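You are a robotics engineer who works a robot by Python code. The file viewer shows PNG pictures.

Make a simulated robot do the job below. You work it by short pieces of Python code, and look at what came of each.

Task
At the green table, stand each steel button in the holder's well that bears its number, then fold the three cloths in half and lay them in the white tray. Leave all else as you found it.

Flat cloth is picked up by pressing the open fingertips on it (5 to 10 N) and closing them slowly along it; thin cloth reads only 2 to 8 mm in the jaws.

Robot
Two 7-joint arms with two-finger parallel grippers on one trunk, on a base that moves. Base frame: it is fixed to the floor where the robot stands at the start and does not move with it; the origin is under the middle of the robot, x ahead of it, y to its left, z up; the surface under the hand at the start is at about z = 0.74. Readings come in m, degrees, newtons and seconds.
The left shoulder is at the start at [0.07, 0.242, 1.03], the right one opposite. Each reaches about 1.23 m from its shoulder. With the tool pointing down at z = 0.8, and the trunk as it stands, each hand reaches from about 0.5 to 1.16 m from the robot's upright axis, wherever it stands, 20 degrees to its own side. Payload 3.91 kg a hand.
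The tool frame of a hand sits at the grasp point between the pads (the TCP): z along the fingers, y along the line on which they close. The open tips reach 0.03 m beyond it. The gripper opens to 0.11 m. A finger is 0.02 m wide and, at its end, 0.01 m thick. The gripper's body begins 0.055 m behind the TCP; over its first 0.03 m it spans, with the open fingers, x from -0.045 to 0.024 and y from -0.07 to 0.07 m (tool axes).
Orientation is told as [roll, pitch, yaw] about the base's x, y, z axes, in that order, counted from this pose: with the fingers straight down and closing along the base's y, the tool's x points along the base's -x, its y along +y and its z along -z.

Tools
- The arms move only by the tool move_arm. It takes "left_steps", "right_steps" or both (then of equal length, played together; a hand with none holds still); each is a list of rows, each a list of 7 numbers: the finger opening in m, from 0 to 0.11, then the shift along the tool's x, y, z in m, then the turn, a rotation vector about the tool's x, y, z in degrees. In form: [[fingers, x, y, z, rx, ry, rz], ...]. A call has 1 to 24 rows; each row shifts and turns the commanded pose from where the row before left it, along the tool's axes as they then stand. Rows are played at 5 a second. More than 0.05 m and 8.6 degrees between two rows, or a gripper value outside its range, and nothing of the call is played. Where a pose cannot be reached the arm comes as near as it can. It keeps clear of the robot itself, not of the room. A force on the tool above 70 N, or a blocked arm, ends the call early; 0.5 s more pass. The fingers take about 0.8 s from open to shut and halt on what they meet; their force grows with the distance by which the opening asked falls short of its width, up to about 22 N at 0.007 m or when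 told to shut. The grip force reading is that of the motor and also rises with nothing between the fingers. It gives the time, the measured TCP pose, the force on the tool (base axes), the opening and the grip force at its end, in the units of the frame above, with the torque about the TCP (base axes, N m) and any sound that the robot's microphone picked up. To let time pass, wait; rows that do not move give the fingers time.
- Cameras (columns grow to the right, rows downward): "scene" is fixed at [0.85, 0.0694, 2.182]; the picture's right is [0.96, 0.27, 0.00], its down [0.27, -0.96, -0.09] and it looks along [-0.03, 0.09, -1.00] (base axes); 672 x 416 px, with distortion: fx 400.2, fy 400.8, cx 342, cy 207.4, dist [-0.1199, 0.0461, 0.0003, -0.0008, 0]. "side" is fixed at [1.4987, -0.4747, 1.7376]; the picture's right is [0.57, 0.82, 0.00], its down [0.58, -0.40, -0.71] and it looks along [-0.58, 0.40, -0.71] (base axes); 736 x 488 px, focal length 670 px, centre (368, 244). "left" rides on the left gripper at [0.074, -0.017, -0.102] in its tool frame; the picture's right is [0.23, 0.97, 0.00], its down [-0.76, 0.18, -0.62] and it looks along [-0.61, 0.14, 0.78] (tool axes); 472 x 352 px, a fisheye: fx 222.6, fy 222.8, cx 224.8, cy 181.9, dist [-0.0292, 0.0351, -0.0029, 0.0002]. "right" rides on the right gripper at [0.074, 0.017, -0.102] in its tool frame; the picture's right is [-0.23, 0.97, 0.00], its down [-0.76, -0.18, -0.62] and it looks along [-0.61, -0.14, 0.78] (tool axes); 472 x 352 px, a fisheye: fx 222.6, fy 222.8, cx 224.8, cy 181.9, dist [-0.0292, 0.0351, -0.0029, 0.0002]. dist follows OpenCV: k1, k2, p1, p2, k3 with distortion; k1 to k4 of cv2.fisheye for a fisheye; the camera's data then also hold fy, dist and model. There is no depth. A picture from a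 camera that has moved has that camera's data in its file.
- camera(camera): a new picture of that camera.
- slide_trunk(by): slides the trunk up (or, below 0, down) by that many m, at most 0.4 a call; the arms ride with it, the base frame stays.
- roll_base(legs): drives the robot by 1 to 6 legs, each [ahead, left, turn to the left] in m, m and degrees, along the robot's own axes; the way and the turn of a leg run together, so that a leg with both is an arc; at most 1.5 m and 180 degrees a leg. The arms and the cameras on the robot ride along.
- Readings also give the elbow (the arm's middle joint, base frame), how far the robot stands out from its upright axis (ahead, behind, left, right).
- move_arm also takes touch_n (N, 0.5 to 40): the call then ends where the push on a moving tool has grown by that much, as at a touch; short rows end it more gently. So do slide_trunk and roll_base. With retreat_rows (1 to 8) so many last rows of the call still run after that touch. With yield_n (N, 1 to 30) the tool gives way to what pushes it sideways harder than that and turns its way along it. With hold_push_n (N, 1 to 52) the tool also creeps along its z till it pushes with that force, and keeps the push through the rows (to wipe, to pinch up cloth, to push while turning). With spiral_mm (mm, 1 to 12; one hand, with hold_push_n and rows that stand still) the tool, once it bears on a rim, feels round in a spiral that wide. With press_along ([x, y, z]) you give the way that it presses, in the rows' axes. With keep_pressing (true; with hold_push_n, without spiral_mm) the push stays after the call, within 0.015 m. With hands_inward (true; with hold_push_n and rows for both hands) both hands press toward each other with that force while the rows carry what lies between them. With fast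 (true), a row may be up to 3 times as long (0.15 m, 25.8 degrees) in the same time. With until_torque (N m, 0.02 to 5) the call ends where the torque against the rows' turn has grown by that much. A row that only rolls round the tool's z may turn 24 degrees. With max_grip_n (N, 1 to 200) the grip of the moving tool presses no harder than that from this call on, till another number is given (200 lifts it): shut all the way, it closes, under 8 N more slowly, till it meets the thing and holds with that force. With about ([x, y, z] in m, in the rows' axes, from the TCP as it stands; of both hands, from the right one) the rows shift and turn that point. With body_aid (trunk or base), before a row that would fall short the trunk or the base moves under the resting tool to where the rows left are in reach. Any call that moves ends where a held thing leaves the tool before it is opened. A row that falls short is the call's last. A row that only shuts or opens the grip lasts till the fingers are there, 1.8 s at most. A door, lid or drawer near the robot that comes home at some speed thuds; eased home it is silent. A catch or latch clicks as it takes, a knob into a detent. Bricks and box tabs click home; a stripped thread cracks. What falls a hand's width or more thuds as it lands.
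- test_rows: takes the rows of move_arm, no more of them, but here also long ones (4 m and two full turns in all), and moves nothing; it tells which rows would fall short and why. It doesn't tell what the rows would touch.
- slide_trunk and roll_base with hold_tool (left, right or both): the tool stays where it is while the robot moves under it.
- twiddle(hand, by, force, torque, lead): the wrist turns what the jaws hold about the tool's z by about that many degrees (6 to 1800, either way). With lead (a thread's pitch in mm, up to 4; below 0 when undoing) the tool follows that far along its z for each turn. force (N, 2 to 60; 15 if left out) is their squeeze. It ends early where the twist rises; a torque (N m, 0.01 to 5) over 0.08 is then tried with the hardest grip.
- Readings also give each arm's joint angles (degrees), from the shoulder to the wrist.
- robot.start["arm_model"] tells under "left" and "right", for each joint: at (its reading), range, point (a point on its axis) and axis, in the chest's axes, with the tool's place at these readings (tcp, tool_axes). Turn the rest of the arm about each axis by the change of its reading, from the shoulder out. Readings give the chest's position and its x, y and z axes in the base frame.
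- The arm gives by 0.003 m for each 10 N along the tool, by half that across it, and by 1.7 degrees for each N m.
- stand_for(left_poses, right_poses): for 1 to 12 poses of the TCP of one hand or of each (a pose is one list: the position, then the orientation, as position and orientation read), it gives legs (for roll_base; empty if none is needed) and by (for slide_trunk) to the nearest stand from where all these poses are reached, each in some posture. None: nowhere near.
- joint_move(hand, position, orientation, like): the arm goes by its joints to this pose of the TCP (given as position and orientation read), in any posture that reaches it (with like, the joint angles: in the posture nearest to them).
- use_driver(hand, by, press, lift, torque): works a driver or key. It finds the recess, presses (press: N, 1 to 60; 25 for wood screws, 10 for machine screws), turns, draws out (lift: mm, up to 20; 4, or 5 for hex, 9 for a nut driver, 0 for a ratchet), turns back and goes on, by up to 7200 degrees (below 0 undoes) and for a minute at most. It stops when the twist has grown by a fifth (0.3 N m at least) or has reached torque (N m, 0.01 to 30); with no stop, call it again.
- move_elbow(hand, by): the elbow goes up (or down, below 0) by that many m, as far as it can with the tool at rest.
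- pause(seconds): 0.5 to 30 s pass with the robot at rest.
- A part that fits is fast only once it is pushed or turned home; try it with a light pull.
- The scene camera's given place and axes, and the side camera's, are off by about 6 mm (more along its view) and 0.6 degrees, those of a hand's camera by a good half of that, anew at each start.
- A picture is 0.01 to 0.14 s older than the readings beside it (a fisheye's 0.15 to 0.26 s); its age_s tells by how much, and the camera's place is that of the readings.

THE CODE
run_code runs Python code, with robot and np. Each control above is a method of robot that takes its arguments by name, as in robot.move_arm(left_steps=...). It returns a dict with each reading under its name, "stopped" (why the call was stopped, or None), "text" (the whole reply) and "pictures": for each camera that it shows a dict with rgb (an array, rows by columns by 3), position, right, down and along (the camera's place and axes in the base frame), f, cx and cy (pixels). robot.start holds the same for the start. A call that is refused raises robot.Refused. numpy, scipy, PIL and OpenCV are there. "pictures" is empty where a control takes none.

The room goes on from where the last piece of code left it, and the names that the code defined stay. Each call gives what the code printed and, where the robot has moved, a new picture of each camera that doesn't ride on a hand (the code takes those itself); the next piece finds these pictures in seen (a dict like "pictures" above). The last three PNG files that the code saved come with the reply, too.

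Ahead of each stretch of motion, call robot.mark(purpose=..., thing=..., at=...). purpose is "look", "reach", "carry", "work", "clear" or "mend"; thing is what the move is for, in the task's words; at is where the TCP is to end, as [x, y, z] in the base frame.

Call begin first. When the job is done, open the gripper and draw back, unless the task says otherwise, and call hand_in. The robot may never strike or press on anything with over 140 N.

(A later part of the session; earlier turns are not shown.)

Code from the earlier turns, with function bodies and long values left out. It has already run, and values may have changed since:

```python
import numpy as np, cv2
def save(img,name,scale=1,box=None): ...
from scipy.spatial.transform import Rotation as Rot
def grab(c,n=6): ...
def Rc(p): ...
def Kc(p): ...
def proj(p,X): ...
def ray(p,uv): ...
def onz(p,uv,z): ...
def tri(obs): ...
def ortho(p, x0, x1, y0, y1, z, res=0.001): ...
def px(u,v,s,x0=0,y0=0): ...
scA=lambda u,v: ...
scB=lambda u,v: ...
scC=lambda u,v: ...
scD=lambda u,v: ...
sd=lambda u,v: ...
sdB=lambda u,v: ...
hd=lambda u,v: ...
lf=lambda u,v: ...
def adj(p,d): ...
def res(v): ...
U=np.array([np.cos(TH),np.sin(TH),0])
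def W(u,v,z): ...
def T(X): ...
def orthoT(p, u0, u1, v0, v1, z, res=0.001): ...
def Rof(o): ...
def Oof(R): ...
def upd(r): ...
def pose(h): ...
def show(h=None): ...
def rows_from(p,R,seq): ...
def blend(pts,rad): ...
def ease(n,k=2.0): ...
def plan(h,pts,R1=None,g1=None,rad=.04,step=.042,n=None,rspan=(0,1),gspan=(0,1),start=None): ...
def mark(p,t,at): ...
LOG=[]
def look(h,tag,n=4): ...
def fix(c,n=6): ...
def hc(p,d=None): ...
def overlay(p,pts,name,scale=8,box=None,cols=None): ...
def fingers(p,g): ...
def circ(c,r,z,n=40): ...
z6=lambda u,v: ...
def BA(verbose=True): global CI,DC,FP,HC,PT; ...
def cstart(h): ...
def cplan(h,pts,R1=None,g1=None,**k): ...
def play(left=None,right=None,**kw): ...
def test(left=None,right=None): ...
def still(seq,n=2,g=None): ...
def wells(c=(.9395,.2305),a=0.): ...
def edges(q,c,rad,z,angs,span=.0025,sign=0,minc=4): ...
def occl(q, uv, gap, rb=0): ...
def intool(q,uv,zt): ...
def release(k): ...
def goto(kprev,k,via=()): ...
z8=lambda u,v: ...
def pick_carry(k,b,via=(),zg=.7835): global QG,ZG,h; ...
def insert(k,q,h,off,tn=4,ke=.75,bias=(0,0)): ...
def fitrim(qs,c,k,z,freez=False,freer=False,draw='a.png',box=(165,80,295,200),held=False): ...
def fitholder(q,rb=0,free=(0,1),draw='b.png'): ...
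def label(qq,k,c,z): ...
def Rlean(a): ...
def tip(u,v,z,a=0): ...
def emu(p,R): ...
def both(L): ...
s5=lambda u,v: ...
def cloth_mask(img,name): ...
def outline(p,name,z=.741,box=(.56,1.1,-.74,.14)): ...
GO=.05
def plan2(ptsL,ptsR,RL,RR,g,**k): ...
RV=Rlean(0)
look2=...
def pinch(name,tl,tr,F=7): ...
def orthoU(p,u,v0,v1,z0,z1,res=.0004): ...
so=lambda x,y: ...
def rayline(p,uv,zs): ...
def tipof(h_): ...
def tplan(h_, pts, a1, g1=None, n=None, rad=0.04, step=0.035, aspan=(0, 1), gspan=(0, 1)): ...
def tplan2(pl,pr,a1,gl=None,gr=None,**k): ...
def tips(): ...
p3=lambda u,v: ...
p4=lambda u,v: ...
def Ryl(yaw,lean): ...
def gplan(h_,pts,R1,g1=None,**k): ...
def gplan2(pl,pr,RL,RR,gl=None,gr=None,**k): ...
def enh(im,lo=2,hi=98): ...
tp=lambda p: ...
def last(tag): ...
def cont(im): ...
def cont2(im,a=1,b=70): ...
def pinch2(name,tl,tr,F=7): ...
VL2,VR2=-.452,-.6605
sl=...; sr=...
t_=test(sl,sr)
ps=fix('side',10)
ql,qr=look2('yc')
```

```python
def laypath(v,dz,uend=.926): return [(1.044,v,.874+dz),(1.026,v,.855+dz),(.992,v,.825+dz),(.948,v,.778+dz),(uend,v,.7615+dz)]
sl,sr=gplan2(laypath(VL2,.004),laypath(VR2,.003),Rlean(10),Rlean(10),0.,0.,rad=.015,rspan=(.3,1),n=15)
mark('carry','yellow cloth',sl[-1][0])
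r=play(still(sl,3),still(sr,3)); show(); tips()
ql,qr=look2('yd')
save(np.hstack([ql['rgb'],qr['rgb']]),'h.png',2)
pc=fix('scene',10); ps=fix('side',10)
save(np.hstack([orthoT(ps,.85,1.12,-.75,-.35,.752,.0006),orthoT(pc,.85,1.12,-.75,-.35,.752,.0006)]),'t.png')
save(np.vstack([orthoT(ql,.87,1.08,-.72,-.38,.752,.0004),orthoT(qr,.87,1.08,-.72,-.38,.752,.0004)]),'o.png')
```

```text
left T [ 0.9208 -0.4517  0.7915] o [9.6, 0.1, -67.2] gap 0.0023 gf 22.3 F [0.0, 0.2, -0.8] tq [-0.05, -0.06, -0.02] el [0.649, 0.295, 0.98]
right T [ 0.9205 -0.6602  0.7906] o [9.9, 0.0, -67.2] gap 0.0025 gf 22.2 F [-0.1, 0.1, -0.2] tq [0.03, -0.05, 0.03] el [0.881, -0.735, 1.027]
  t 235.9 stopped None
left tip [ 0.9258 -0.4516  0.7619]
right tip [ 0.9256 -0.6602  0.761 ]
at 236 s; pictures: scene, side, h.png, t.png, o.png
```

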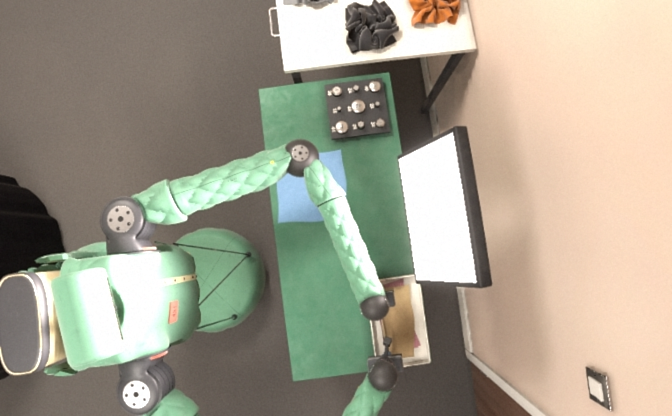

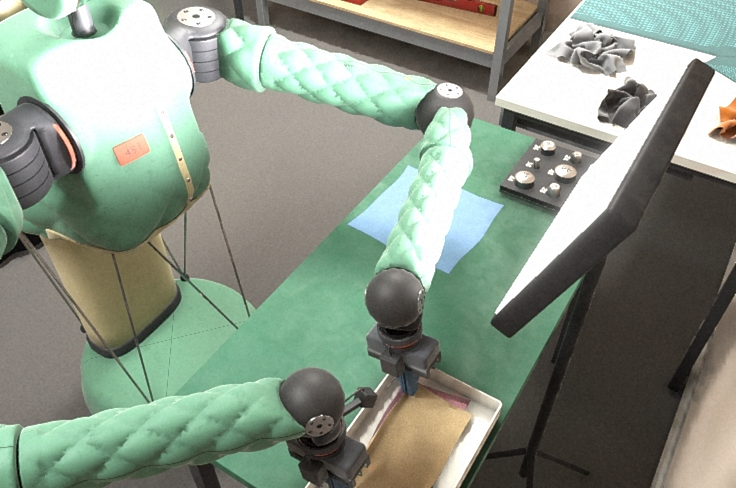

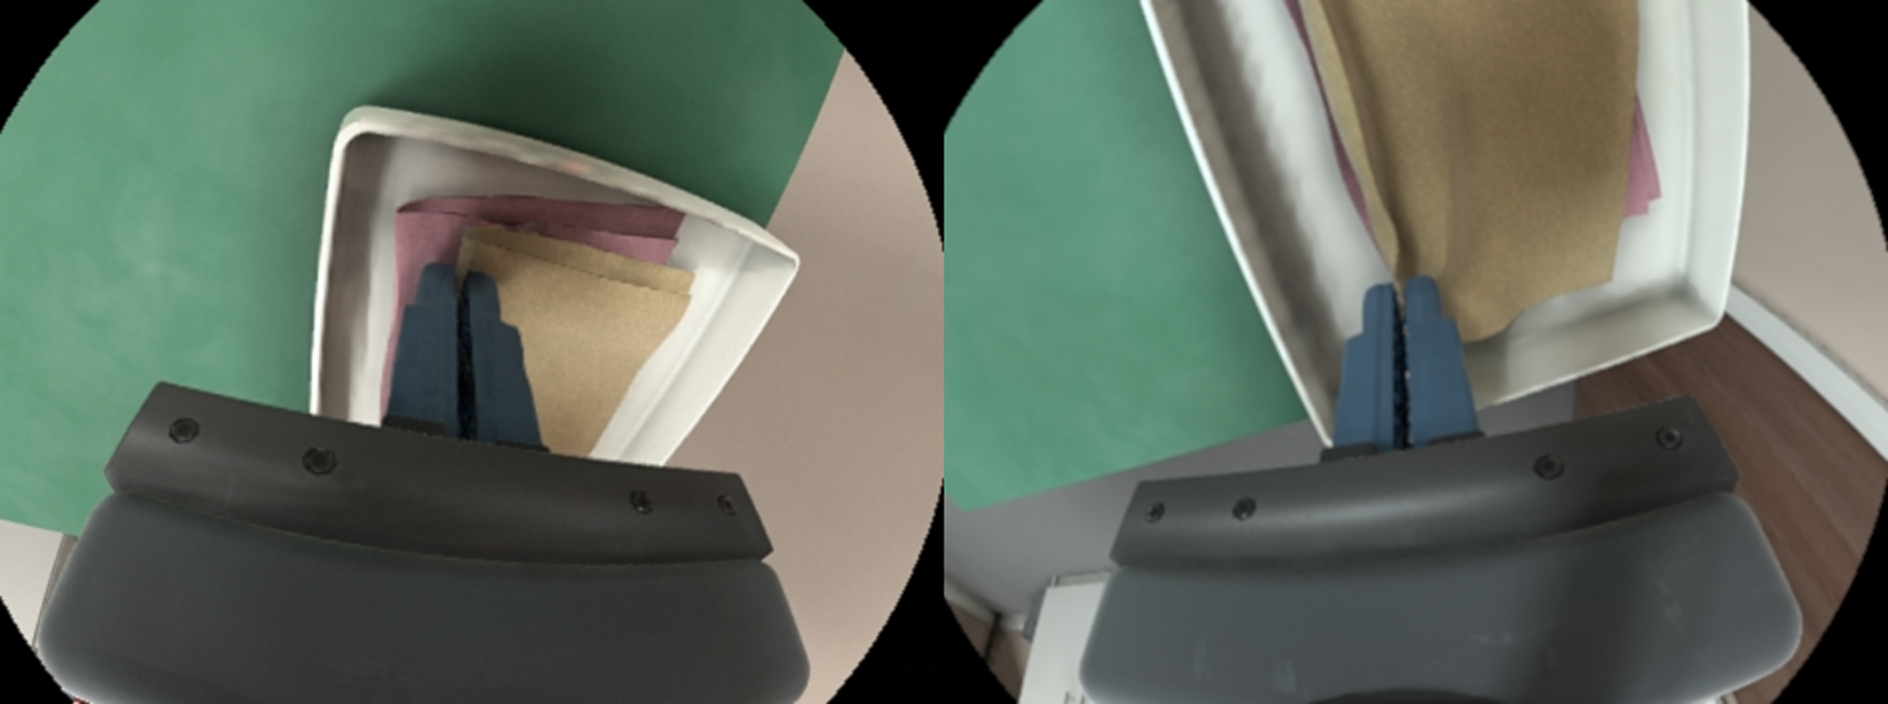

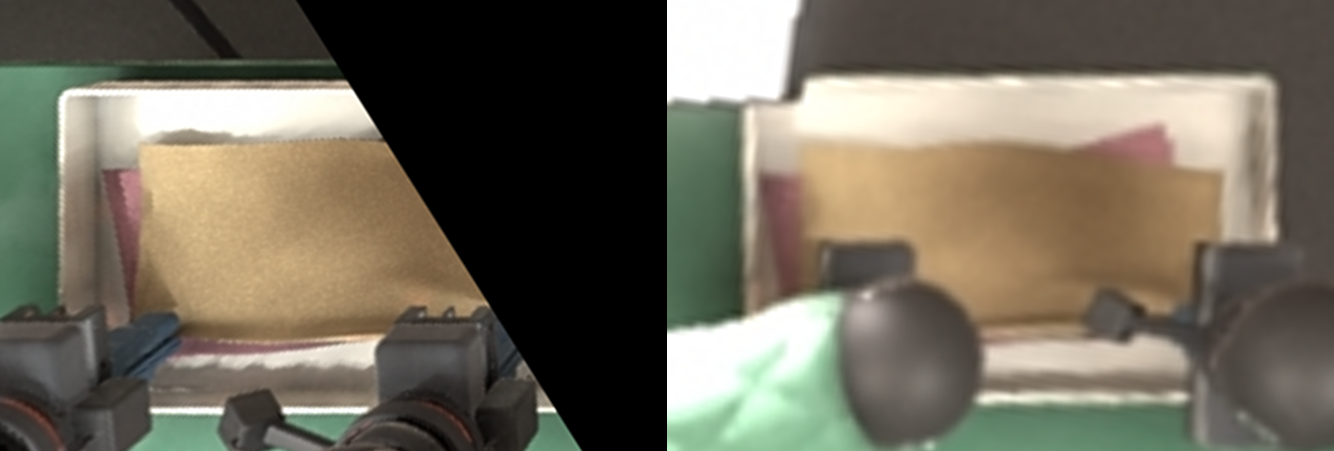

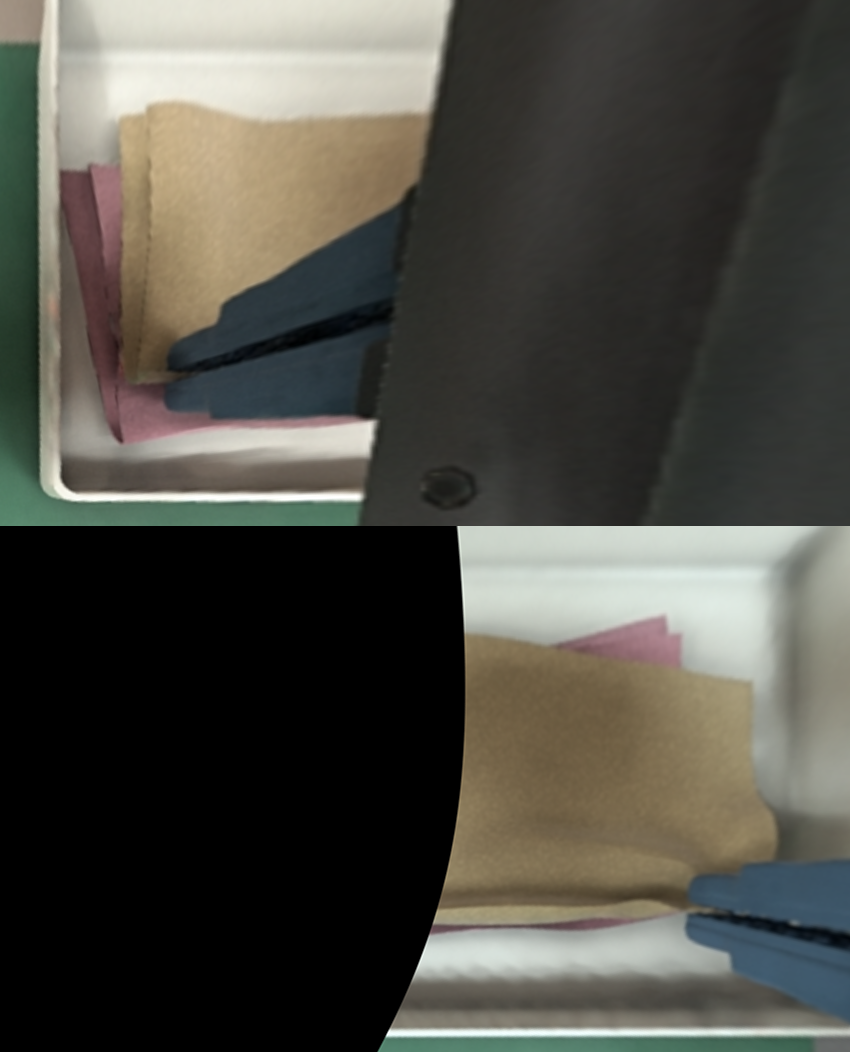

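```python
qr=hc(look('right','yd2',30))
save(enh(qr['rgb'][40:200,190:380]),'r.png',6)
Rr_=[p for p in LOG if p['hand']=='right']
yc=[p for p in Rr_ if p['tag']=='yc'][-1]
save(enh(yc['rgb'][0:200,120:280]),'r2.png',5)
pc=fix('scene',30); save(enh(pc['rgb'][325:385,375:440]),'c.png',14)
```

```text
at 236 s; pictures: r.png, r2.png, c.png
```

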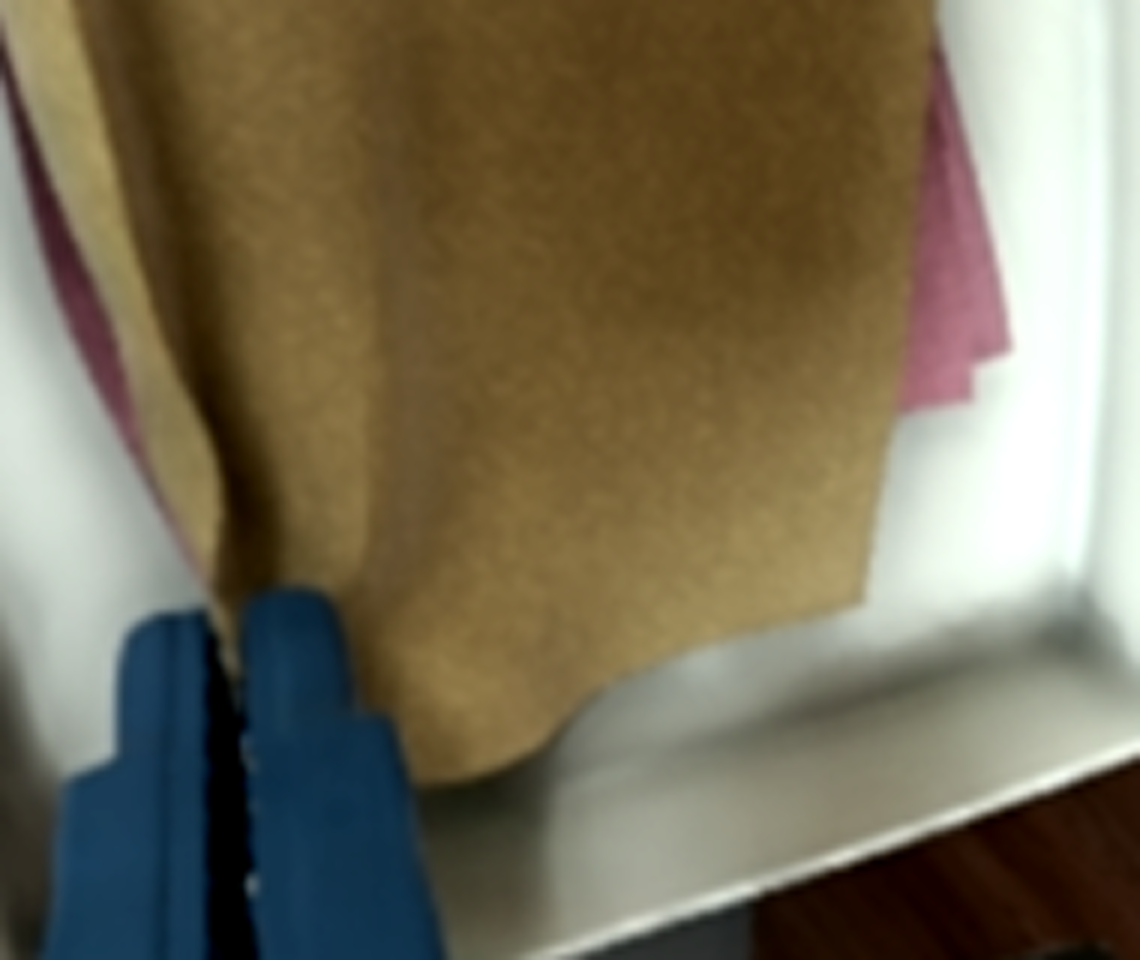

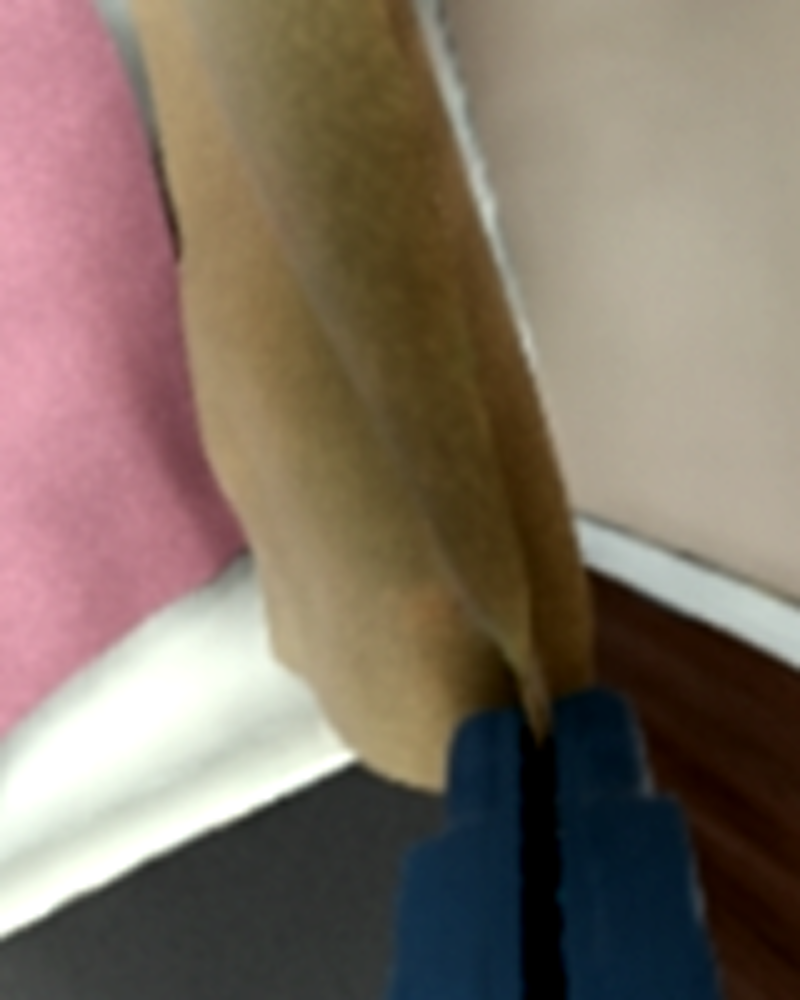

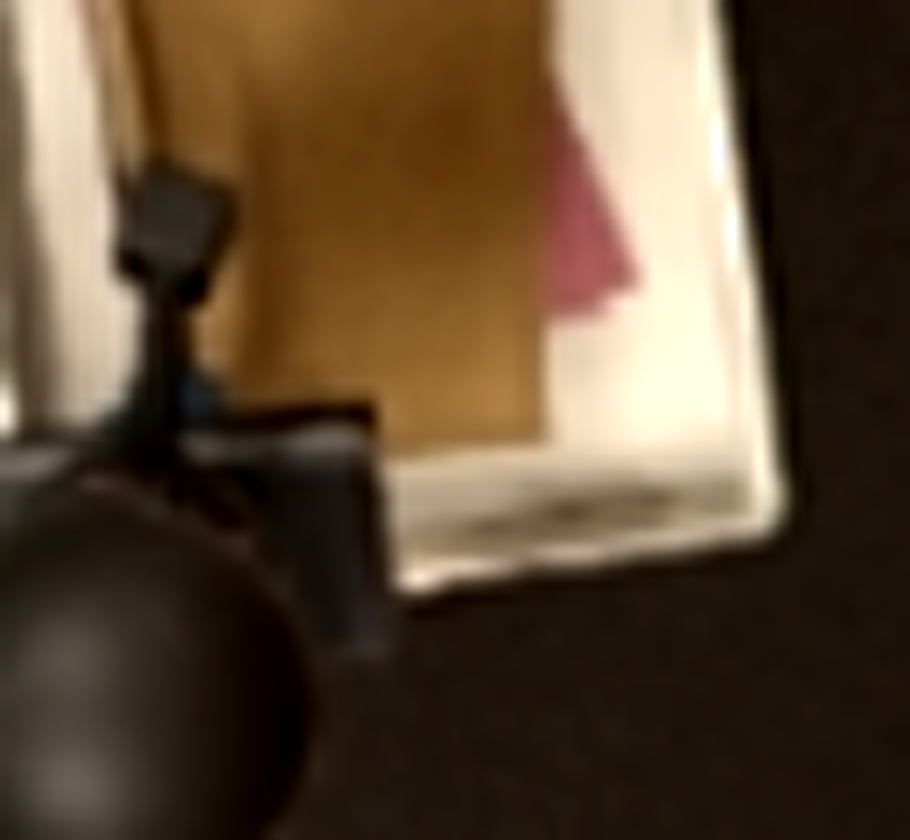

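```python
RA=Rlean(10)
def P_(u,v,z,Rm=RA): return W(u,v,z)-.03*Rm[:,2]
mark('clear','yellow cloth',P_(.92,VL2,.815))
zl=.7655; zr=.7645
sl=[(P_(.925,VL2,zl),RA,0.),(P_(.9235,VL2,zl),RA,0.),(P_(.9235,VL2,zl),RA,0.),(P_(.9235,VL2,zl),RA,.028),(P_(.9235,VL2,zl),RA,.028)]
sr=[(P_(.921,VR2,zr+.002),RA,0.),(P_(.916,VR2,zr+.004),RA,0.),(P_(.916,VR2,zr+.004),RA,0.),(P_(.916,VR2,zr+.004),RA,.025),(P_(.916,VR2,zr+.004),RA,.025)]
for z_ in (.772,.788,.806,.815):
    sl.append((P_(.9235-(z_-zl)*.15,VL2,z_),RA,.028)); sr.append((P_(.916-(z_-zl)*.15,VR2,max(z_,zr+.008)),RA,.025))
r=play(still(sl,2),still(sr,2)); show(); tips()
ql,qr=look2('ye')
save(np.hstack([ql['rgb'],qr['rgb']]),'h.png',2)
pc=fix('scene',10); ps=fix('side',10)
save(np.hstack([orthoT(ps,.85,1.12,-.75,-.35,.752,.0006),orthoT(pc,.85,1.12,-.75,-.35,.752,.0006)]),'t.png')
save(np.vstack([orthoT(ql,.87,1.08,-.72,-.38,.752,.0004),orthoT(qr,.87,1.08,-.72,-.38,.752,.0004)]),'o.png')
```

```text
left T [ 0.9115 -0.4511  0.8416] o [9.6, 0.2, -67.2] gap 0.0283 gf 0.1 F [-0.2, 0.1, -0.1] tq [-0.02, -0.02, -0.01] el [0.649, 0.298, 1.005]
right T [ 0.9033 -0.6609  0.8414] o [10.0, 0.1, -67.2] gap 0.0255 gf 0.1 F [-0.3, -0.2, -0.5] tq [0.02, -0.06, 0.02] el [0.874, -0.747, 1.048]
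  t 238.7 stopped None
left tip [ 0.9165 -0.451   0.812 ]
right tip [ 0.9085 -0.6608  0.8119]
at 239 s; pictures: scene, side, h.png, t.png, o.png
```

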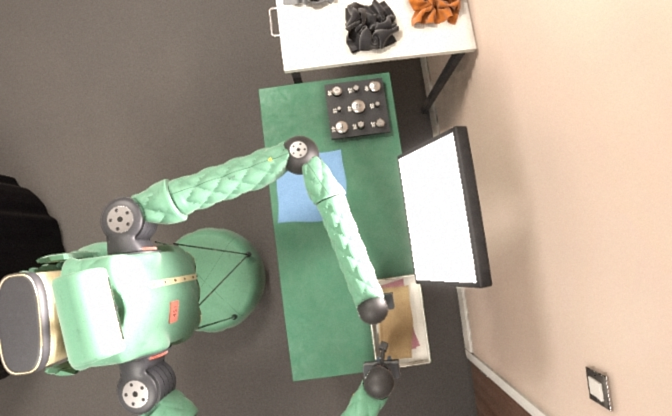

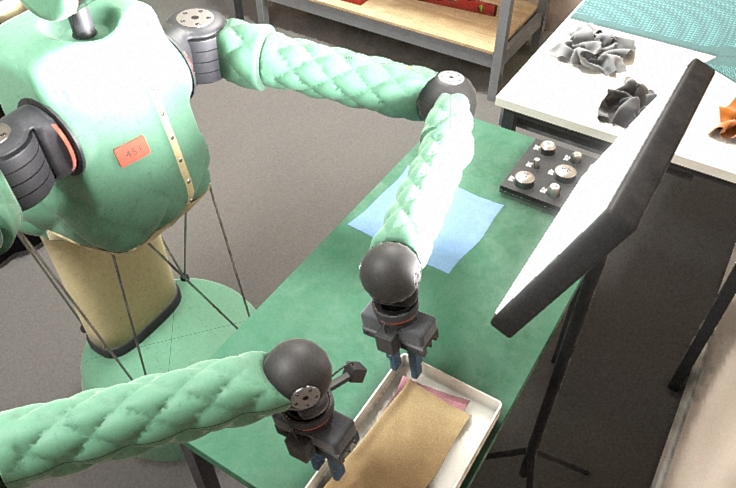

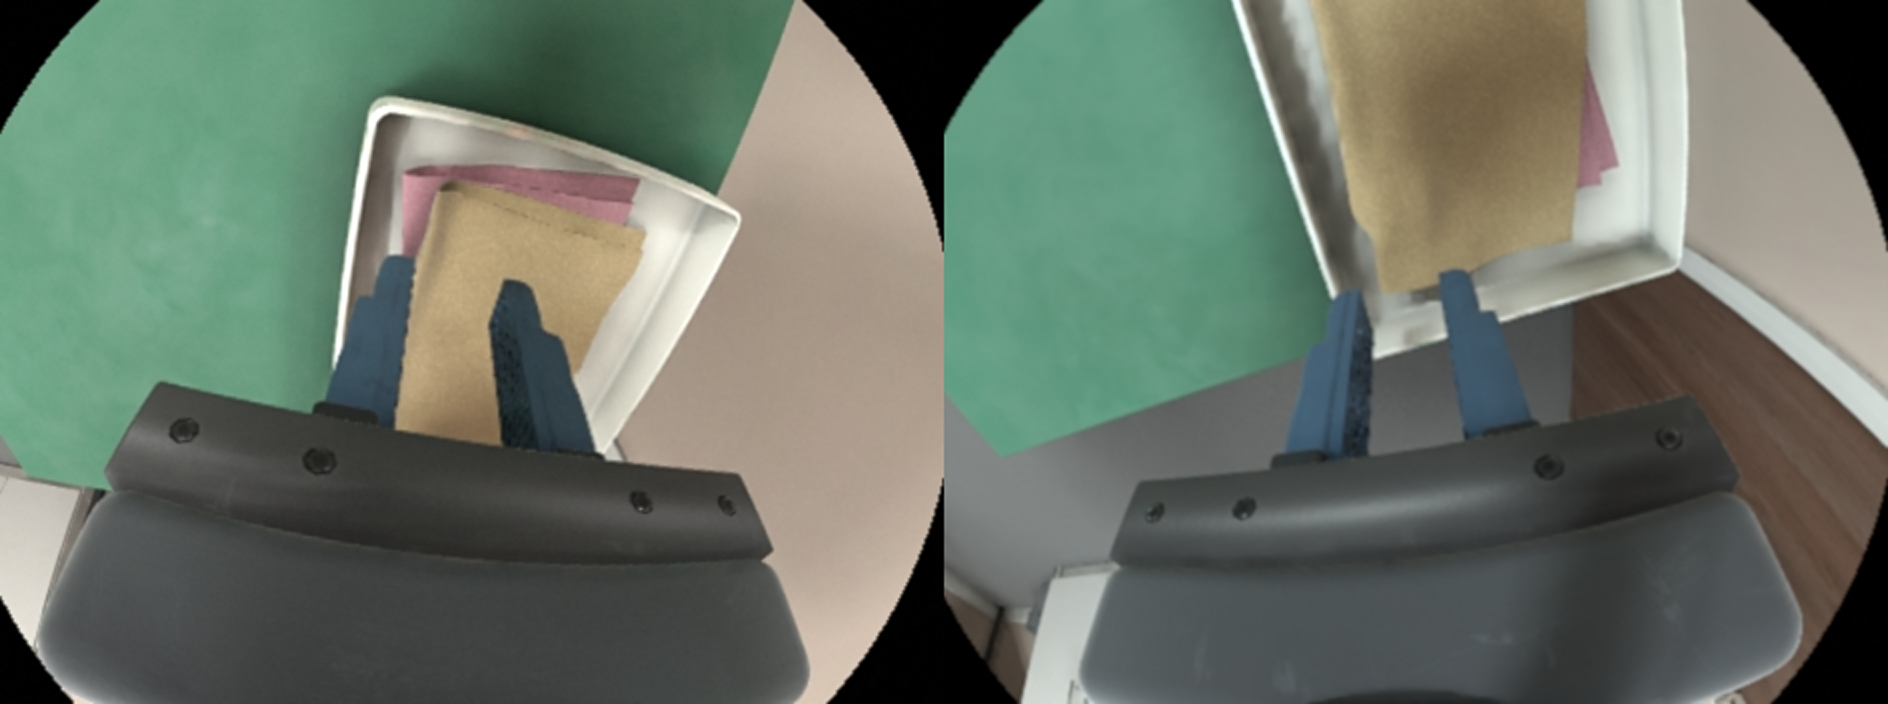

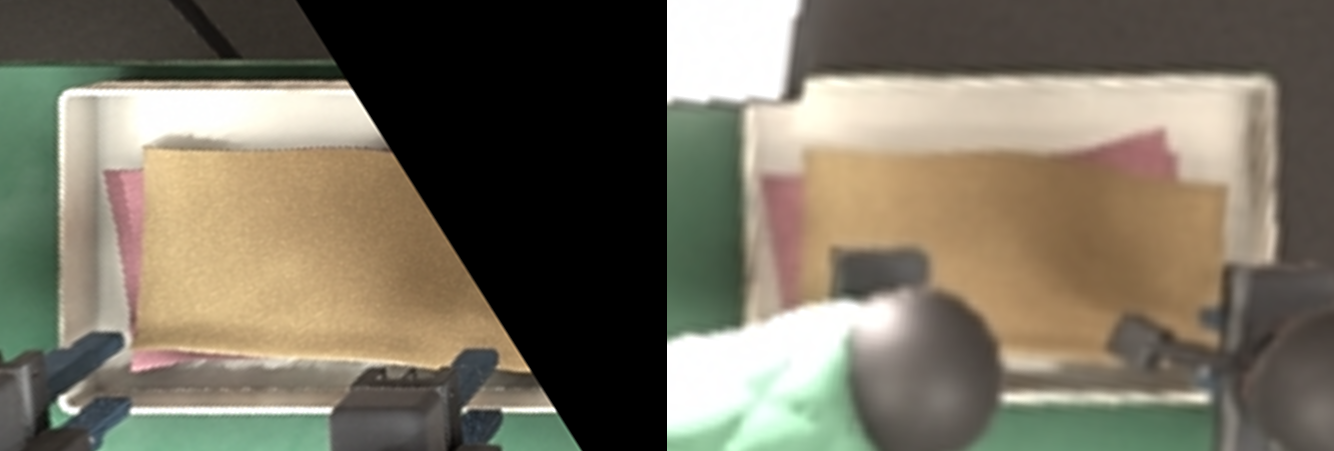

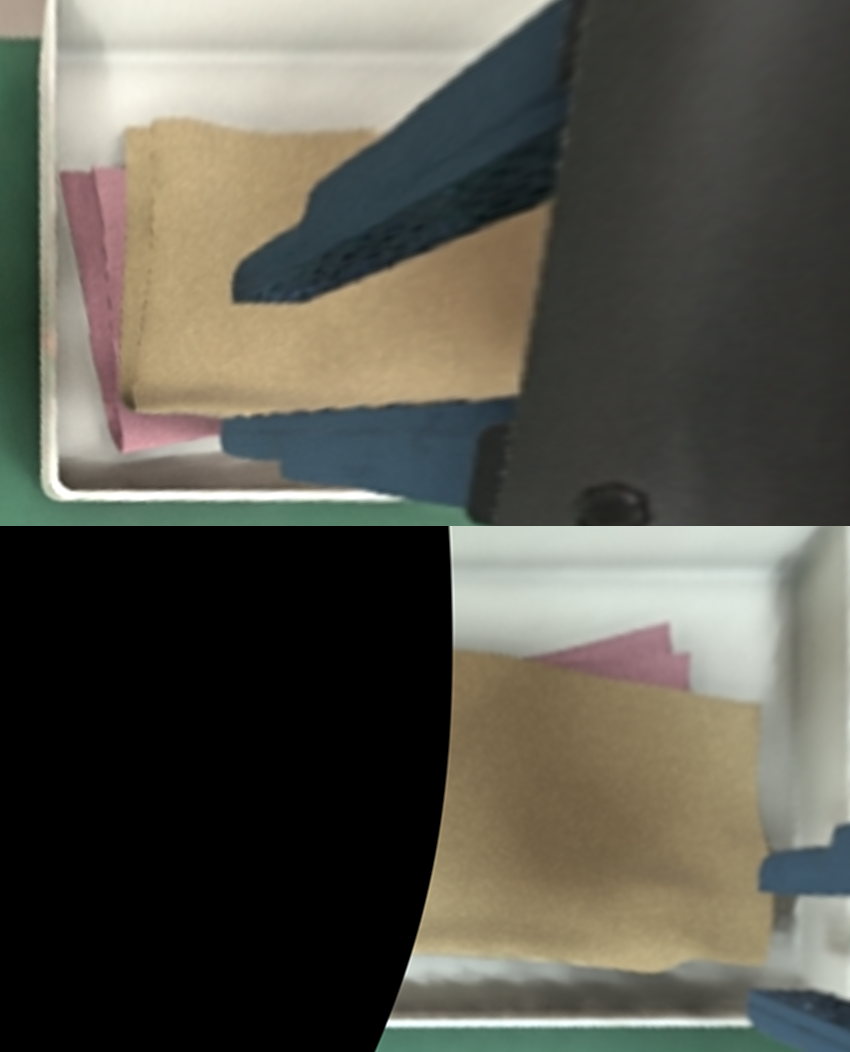

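```python
RK=Rot.from_rotvec(np.radians(35)*U).as_matrix()@RV
print(T(RK[:,2]).round(2))
s=gplan('right',[(.945,-.765,.80)],RK,.04,n=7)
print(test(None,s))
mark('look','yellow cloth',s[-1][0])
r=play(right=still(s,3)); show('right')
qr=hc(look('right','yk',25)); print(T(np.array(qr['position'])))
save(qr['rgb'],'h.png',2)
save(enh(qr['rgb'][0:130,100:330]),'r.png',6)
save(orthoT(qr,.87,1.08,-.72,-.6,.746,.00025),'o.png')
```

```text
[-0.    0.57 -0.82]
every row is in reach
right T [ 0.9446 -0.7825  0.8212] o [0.0, 35.1, -67.4] gap 0.0395 gf 0.1 F [-0.3, -0.4, -0.5] tq [0.06, -0.03, -0.02] el [0.837, -0.801, 1.001]
  t 241.3 stopped None
[ 0.96048578 -0.77884321  0.95133993]
at 241 s; pictures: scene, side, h.png, r.png, o.png
```

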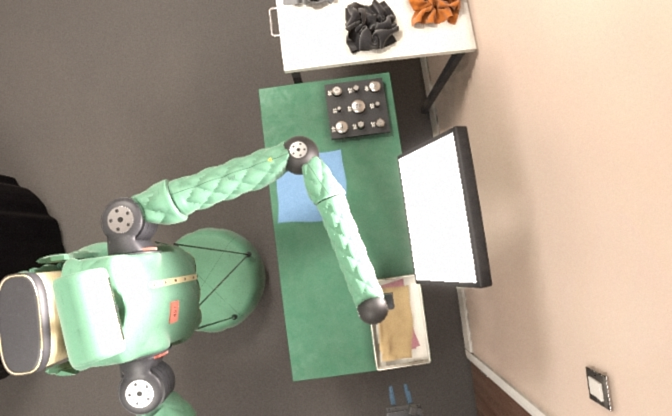

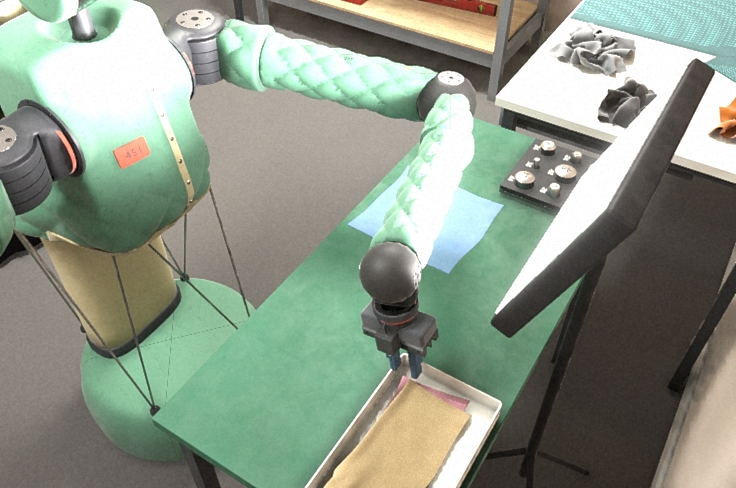

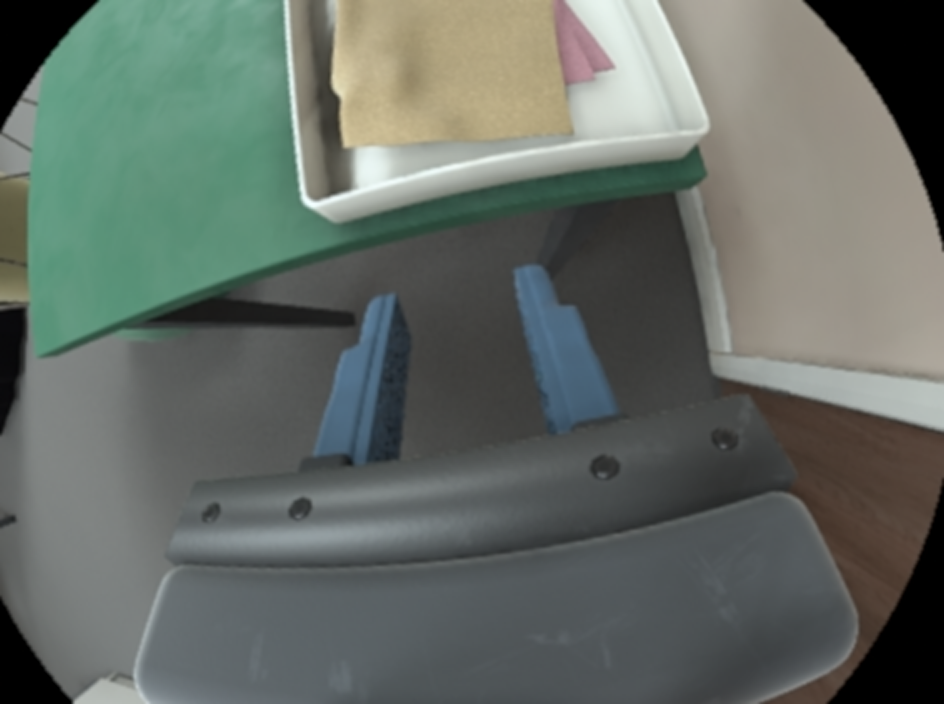

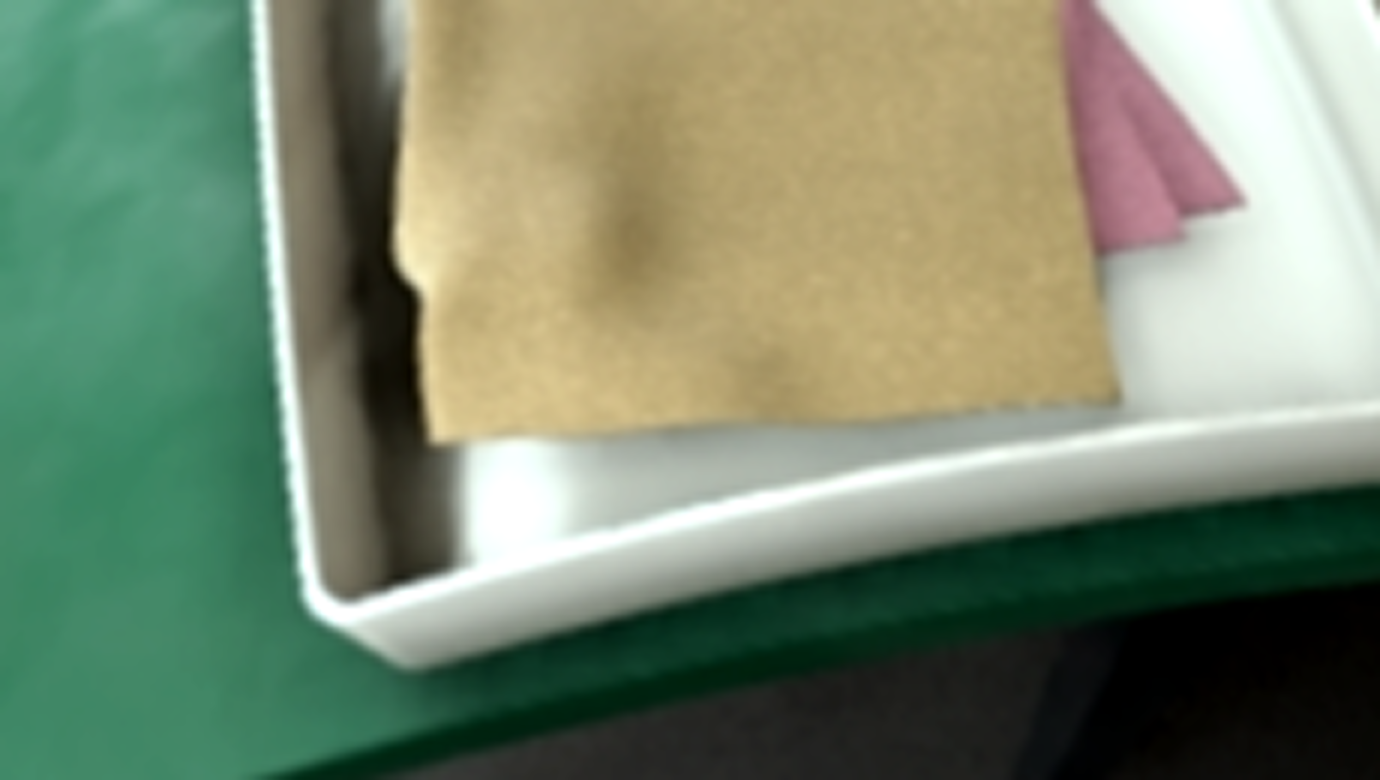

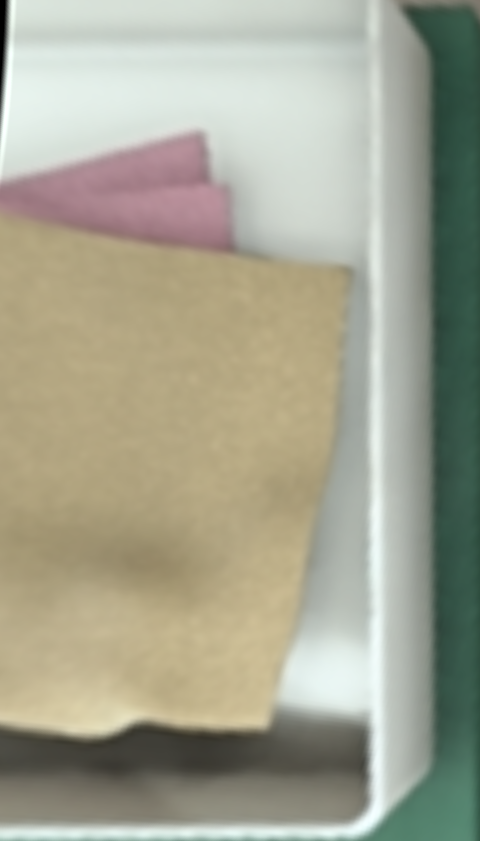

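```python
Rr_=[p for p in LOG if p['hand']=='right']
def lastR(tag): return hc([p for p in Rr_ if p['tag']==tag][-1])
qk=hc(look('right','yk2',60)); qe=lastR('ye')
from scipy.ndimage import gaussian_filter as gf_
def sweep(pa_,pb_,u0,u1,v0,v1,zs,res=.0004,win=12):
    sc=[]
    for z_ in zs:
        im=[]
        for p_ in (pa_,pb_):
            g=orthoT(p_,u0,u1,v0,v1,z_,res).astype(float).mean(2); g=gf_(g,1.2); g=(g-gf_(g,5))/(gf_(g,5)+1)
            g=np.clip(g,-.03,.03); im.append(g)
        a_,b_=im
        sc.append(gf_(a_*b_,win)/np.sqrt(gf_(a_*a_,win)*gf_(b_*b_,win)+1e-12))
    return np.array(sc)
zs=np.arange(.742,.782,.0005)
sc=sweep(qk,qe,.89,1.05,-.70,-.59,zs)
zb=zs[sc.argmax(0)]; cb=sc.max(0)
print('     ',' '.join('%6.3f'%v for v in np.arange(-.60,-.695,-.01)))
for u_ in np.arange(1.04,.895,-.01):
    i=int((1.05-u_)/.0004)
    print('%.2f '%u_,' '.join(('%4.1f%s'%((zb[i,j]-.744)*1000,'  ' if cb[i,j]>.45 else '? ')) for j in [int((-.59-v)/.0004) for v in np.arange(-.60,-.695,-.01)]))
yc=lastR('yc')
for z_ in (.765,.772,.78): print(z_,T(onz(yc,(174.4,131),z_)).round(3), T(onz(yc,(160,90),z_)).round(3))
save(np.hstack([orthoT(qk,.89,1.05,-.70,-.59,.752,.0002),orthoT(qe,.89,1.05,-.70,-.59,.752,.0002)]),'o.png')
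im=qk['rgb'][45:90,160:300].astype(float); save(enh(qk['rgb'][45:90,160:300],1,70),'r.png',12)
```

```text
-0.600 -0.610 -0.620 -0.630 -0.640 -0.650 -0.660 -0.670 -0.680 -0.690
1.04  -2.0   -2.0    0.5    0.5?  -0.5   -0.0   -0.0    2.0   10.5   13.5  
1.03  -2.0?   1.5    4.5   11.0?   3.5?   0.5    1.5    2.0    7.0   13.5  
1.02  14.0?   5.5?   5.0    5.0    6.0    2.5    1.0   -0.5   -0.0    6.0? 
1.01  11.5?   5.0    5.5    6.0    6.5    5.5   -1.0?  -0.5   -0.5   -2.0  
1.00  11.0?   4.5    4.0    5.0    6.0    6.5    5.5    5.0    2.0?  15.5? 
0.99  24.5?   3.5    3.5    4.5    5.0    5.5    5.5    4.5    2.5?  16.5? 
0.98   3.5    3.5    3.5    3.5    4.5    5.0    5.0    4.5    4.0?  16.0  
0.97   4.0    4.0    3.5    3.5    4.0    5.0    5.0    5.0    4.5?  16.5  
0.96   4.5    4.5    4.5    4.5    4.5    5.5    6.0    7.5   20.5?  11.0? 
0.95   5.5    5.5    5.5    5.5?   6.5    8.0?   9.0?  10.0?  13.0   36.5? 
0.94  10.0?  10.0   10.5   11.5   10.0   10.0   17.5?  12.5?  12.5    0.5? 
0.93  12.0?  14.0   15.0?  16.5   18.5   20.5   20.5   19.0?  26.5?  26.5? 
0.92  14.5   15.5   18.0   18.5   23.0   24.0   22.0   22.0?  28.5?  28.5? 
0.91  11.5?  17.5   19.0   20.0   23.0   24.0   23.0   22.0    5.5?  10.5? 
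0.90   1.5    1.5   19.5   20.0   20.0    8.5    4.0   21.0    7.5?  11.5? 
0.765 [[ 1.026 -0.676  0.765]] [[ 1.027 -0.623  0.765]]
0.772 [[ 1.025 -0.674  0.772]] [[ 1.026 -0.622  0.772]]
0.78 [[ 1.024 -0.671  0.78 ]] [[ 1.025 -0.621  0.78 ]]
at 241 s; pictures: o.png, r.png
```

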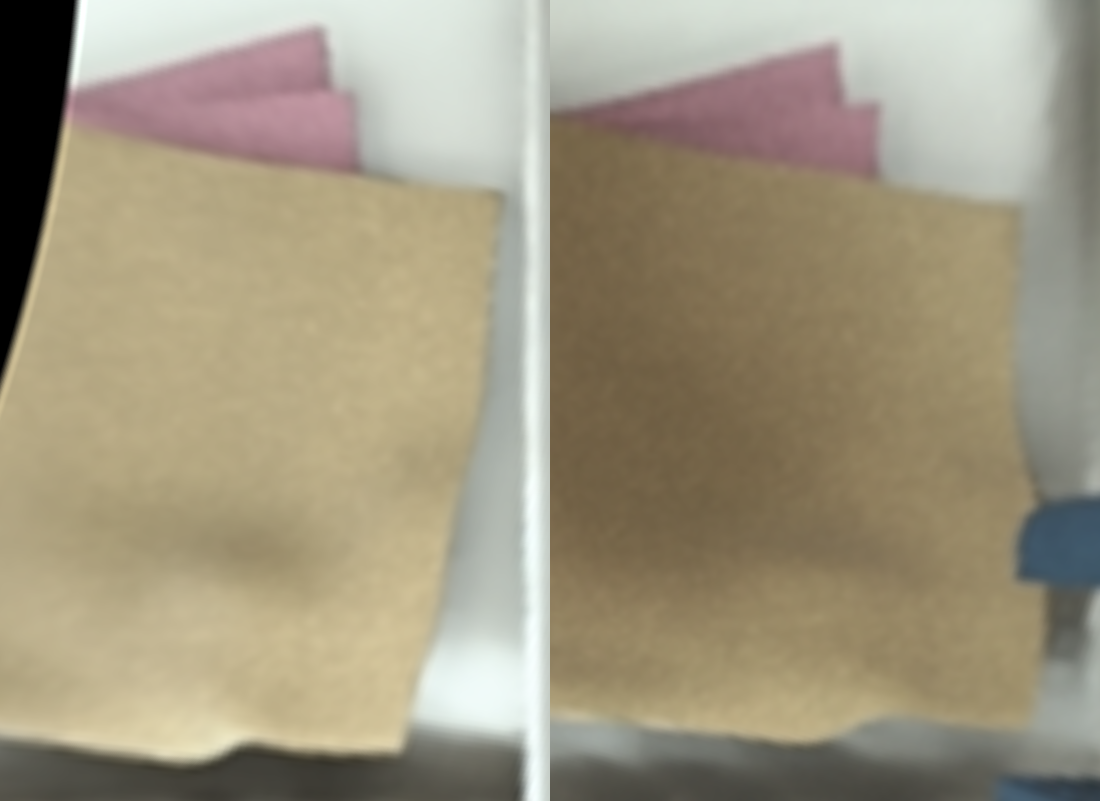

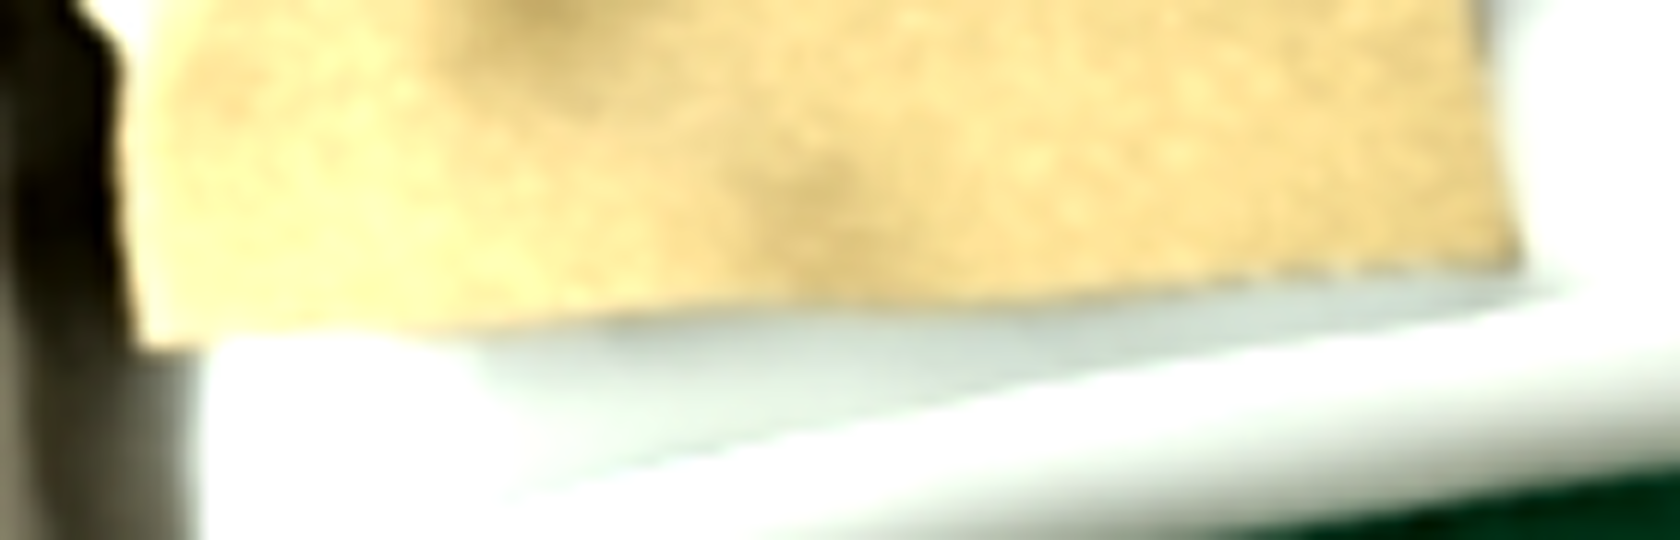

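```python
sl,sr=gplan2([(.84,-.33,.825),(.73,.076,.815),(.73,.076,.778)],
             [(.86,-.62,.835),(.7232,-.148,.815),(.7232,-.148,.778)],RV,RV,GO,GO,rad=.035,rspan=(0,.6),gspan=(0,.5),n=21)
print([round(float(np.linalg.norm(a_[0]-b_[0])),3) for a_,b_ in zip(sl,sr)])
print([T(b_[0]+.03*b_[1][:,2]).round(3).tolist() for b_ in sr[:7]])
t_=test(sl,sr); print(t_)
```

```text
[0.331, 0.326, 0.32, 0.314, 0.308, 0.302, 0.296, 0.289, 0.283, 0.276, 0.27, 0.263, 0.258, 0.253, 0.248, 0.243, 0.239, 0.234, 0.228, 0.224, 0.224]
[[0.94, -0.756, 0.802], [0.925, -0.732, 0.808], [0.908, -0.701, 0.815], [0.89, -0.671, 0.823], [0.872, -0.641, 0.83], [0.858, -0.608, 0.834], [0.847, -0.574, 0.833]]
every row is in reach
at 241 s; pictures: scene, side
```

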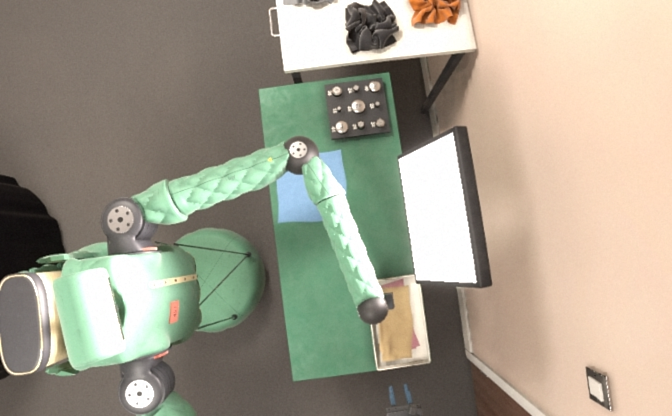

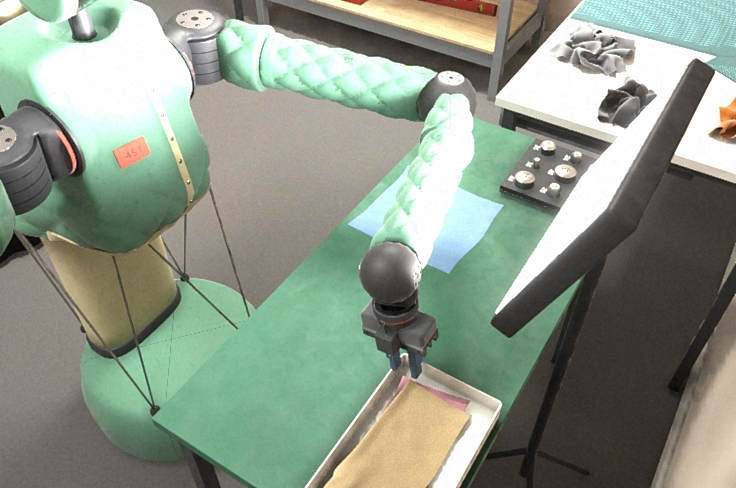

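```python
mark('reach','blue cloth',sl[-1][0])
r=play(still(sl,3),still(sr,3)); show(); tips()
ql,qr=look2('bh')
save(np.hstack([orthoT(ql,.57,.89,-.19,.12,.741,.0005),orthoT(qr,.57,.89,-.19,.12,.741,.0005)]),'o.png')
pc=fix('scene',10); ps=fix('side',10)
save(np.hstack([orthoT(ps,.85,1.12,-.75,-.35,.752,.0006),orthoT(pc,.85,1.12,-.75,-.35,.752,.0006)]),'t.png')
```

```text
left T [0.7294 0.0762 0.8052] o [-0.1, 0.0, -67.4] gap 0.0503 gf 0.1 F [-0.2, 0.1, -0.5] tq [-0.01, -0.02, 0.0] el [0.166, 0.511, 1.007]
right T [ 0.7222 -0.1483  0.8051] o [0.0, -0.2, -67.2] gap 0.0495 gf 0.0 F [-0.1, 0.2, -0.3] tq [-0.03, -0.04, 0.03] el [0.924, -0.319, 1.056]
  t 247.2 stopped None
left tip [0.7293 0.0762 0.7752]
right tip [ 0.7222 -0.1484  0.7751]
at 247 s; pictures: scene, side, o.png, t.png
```

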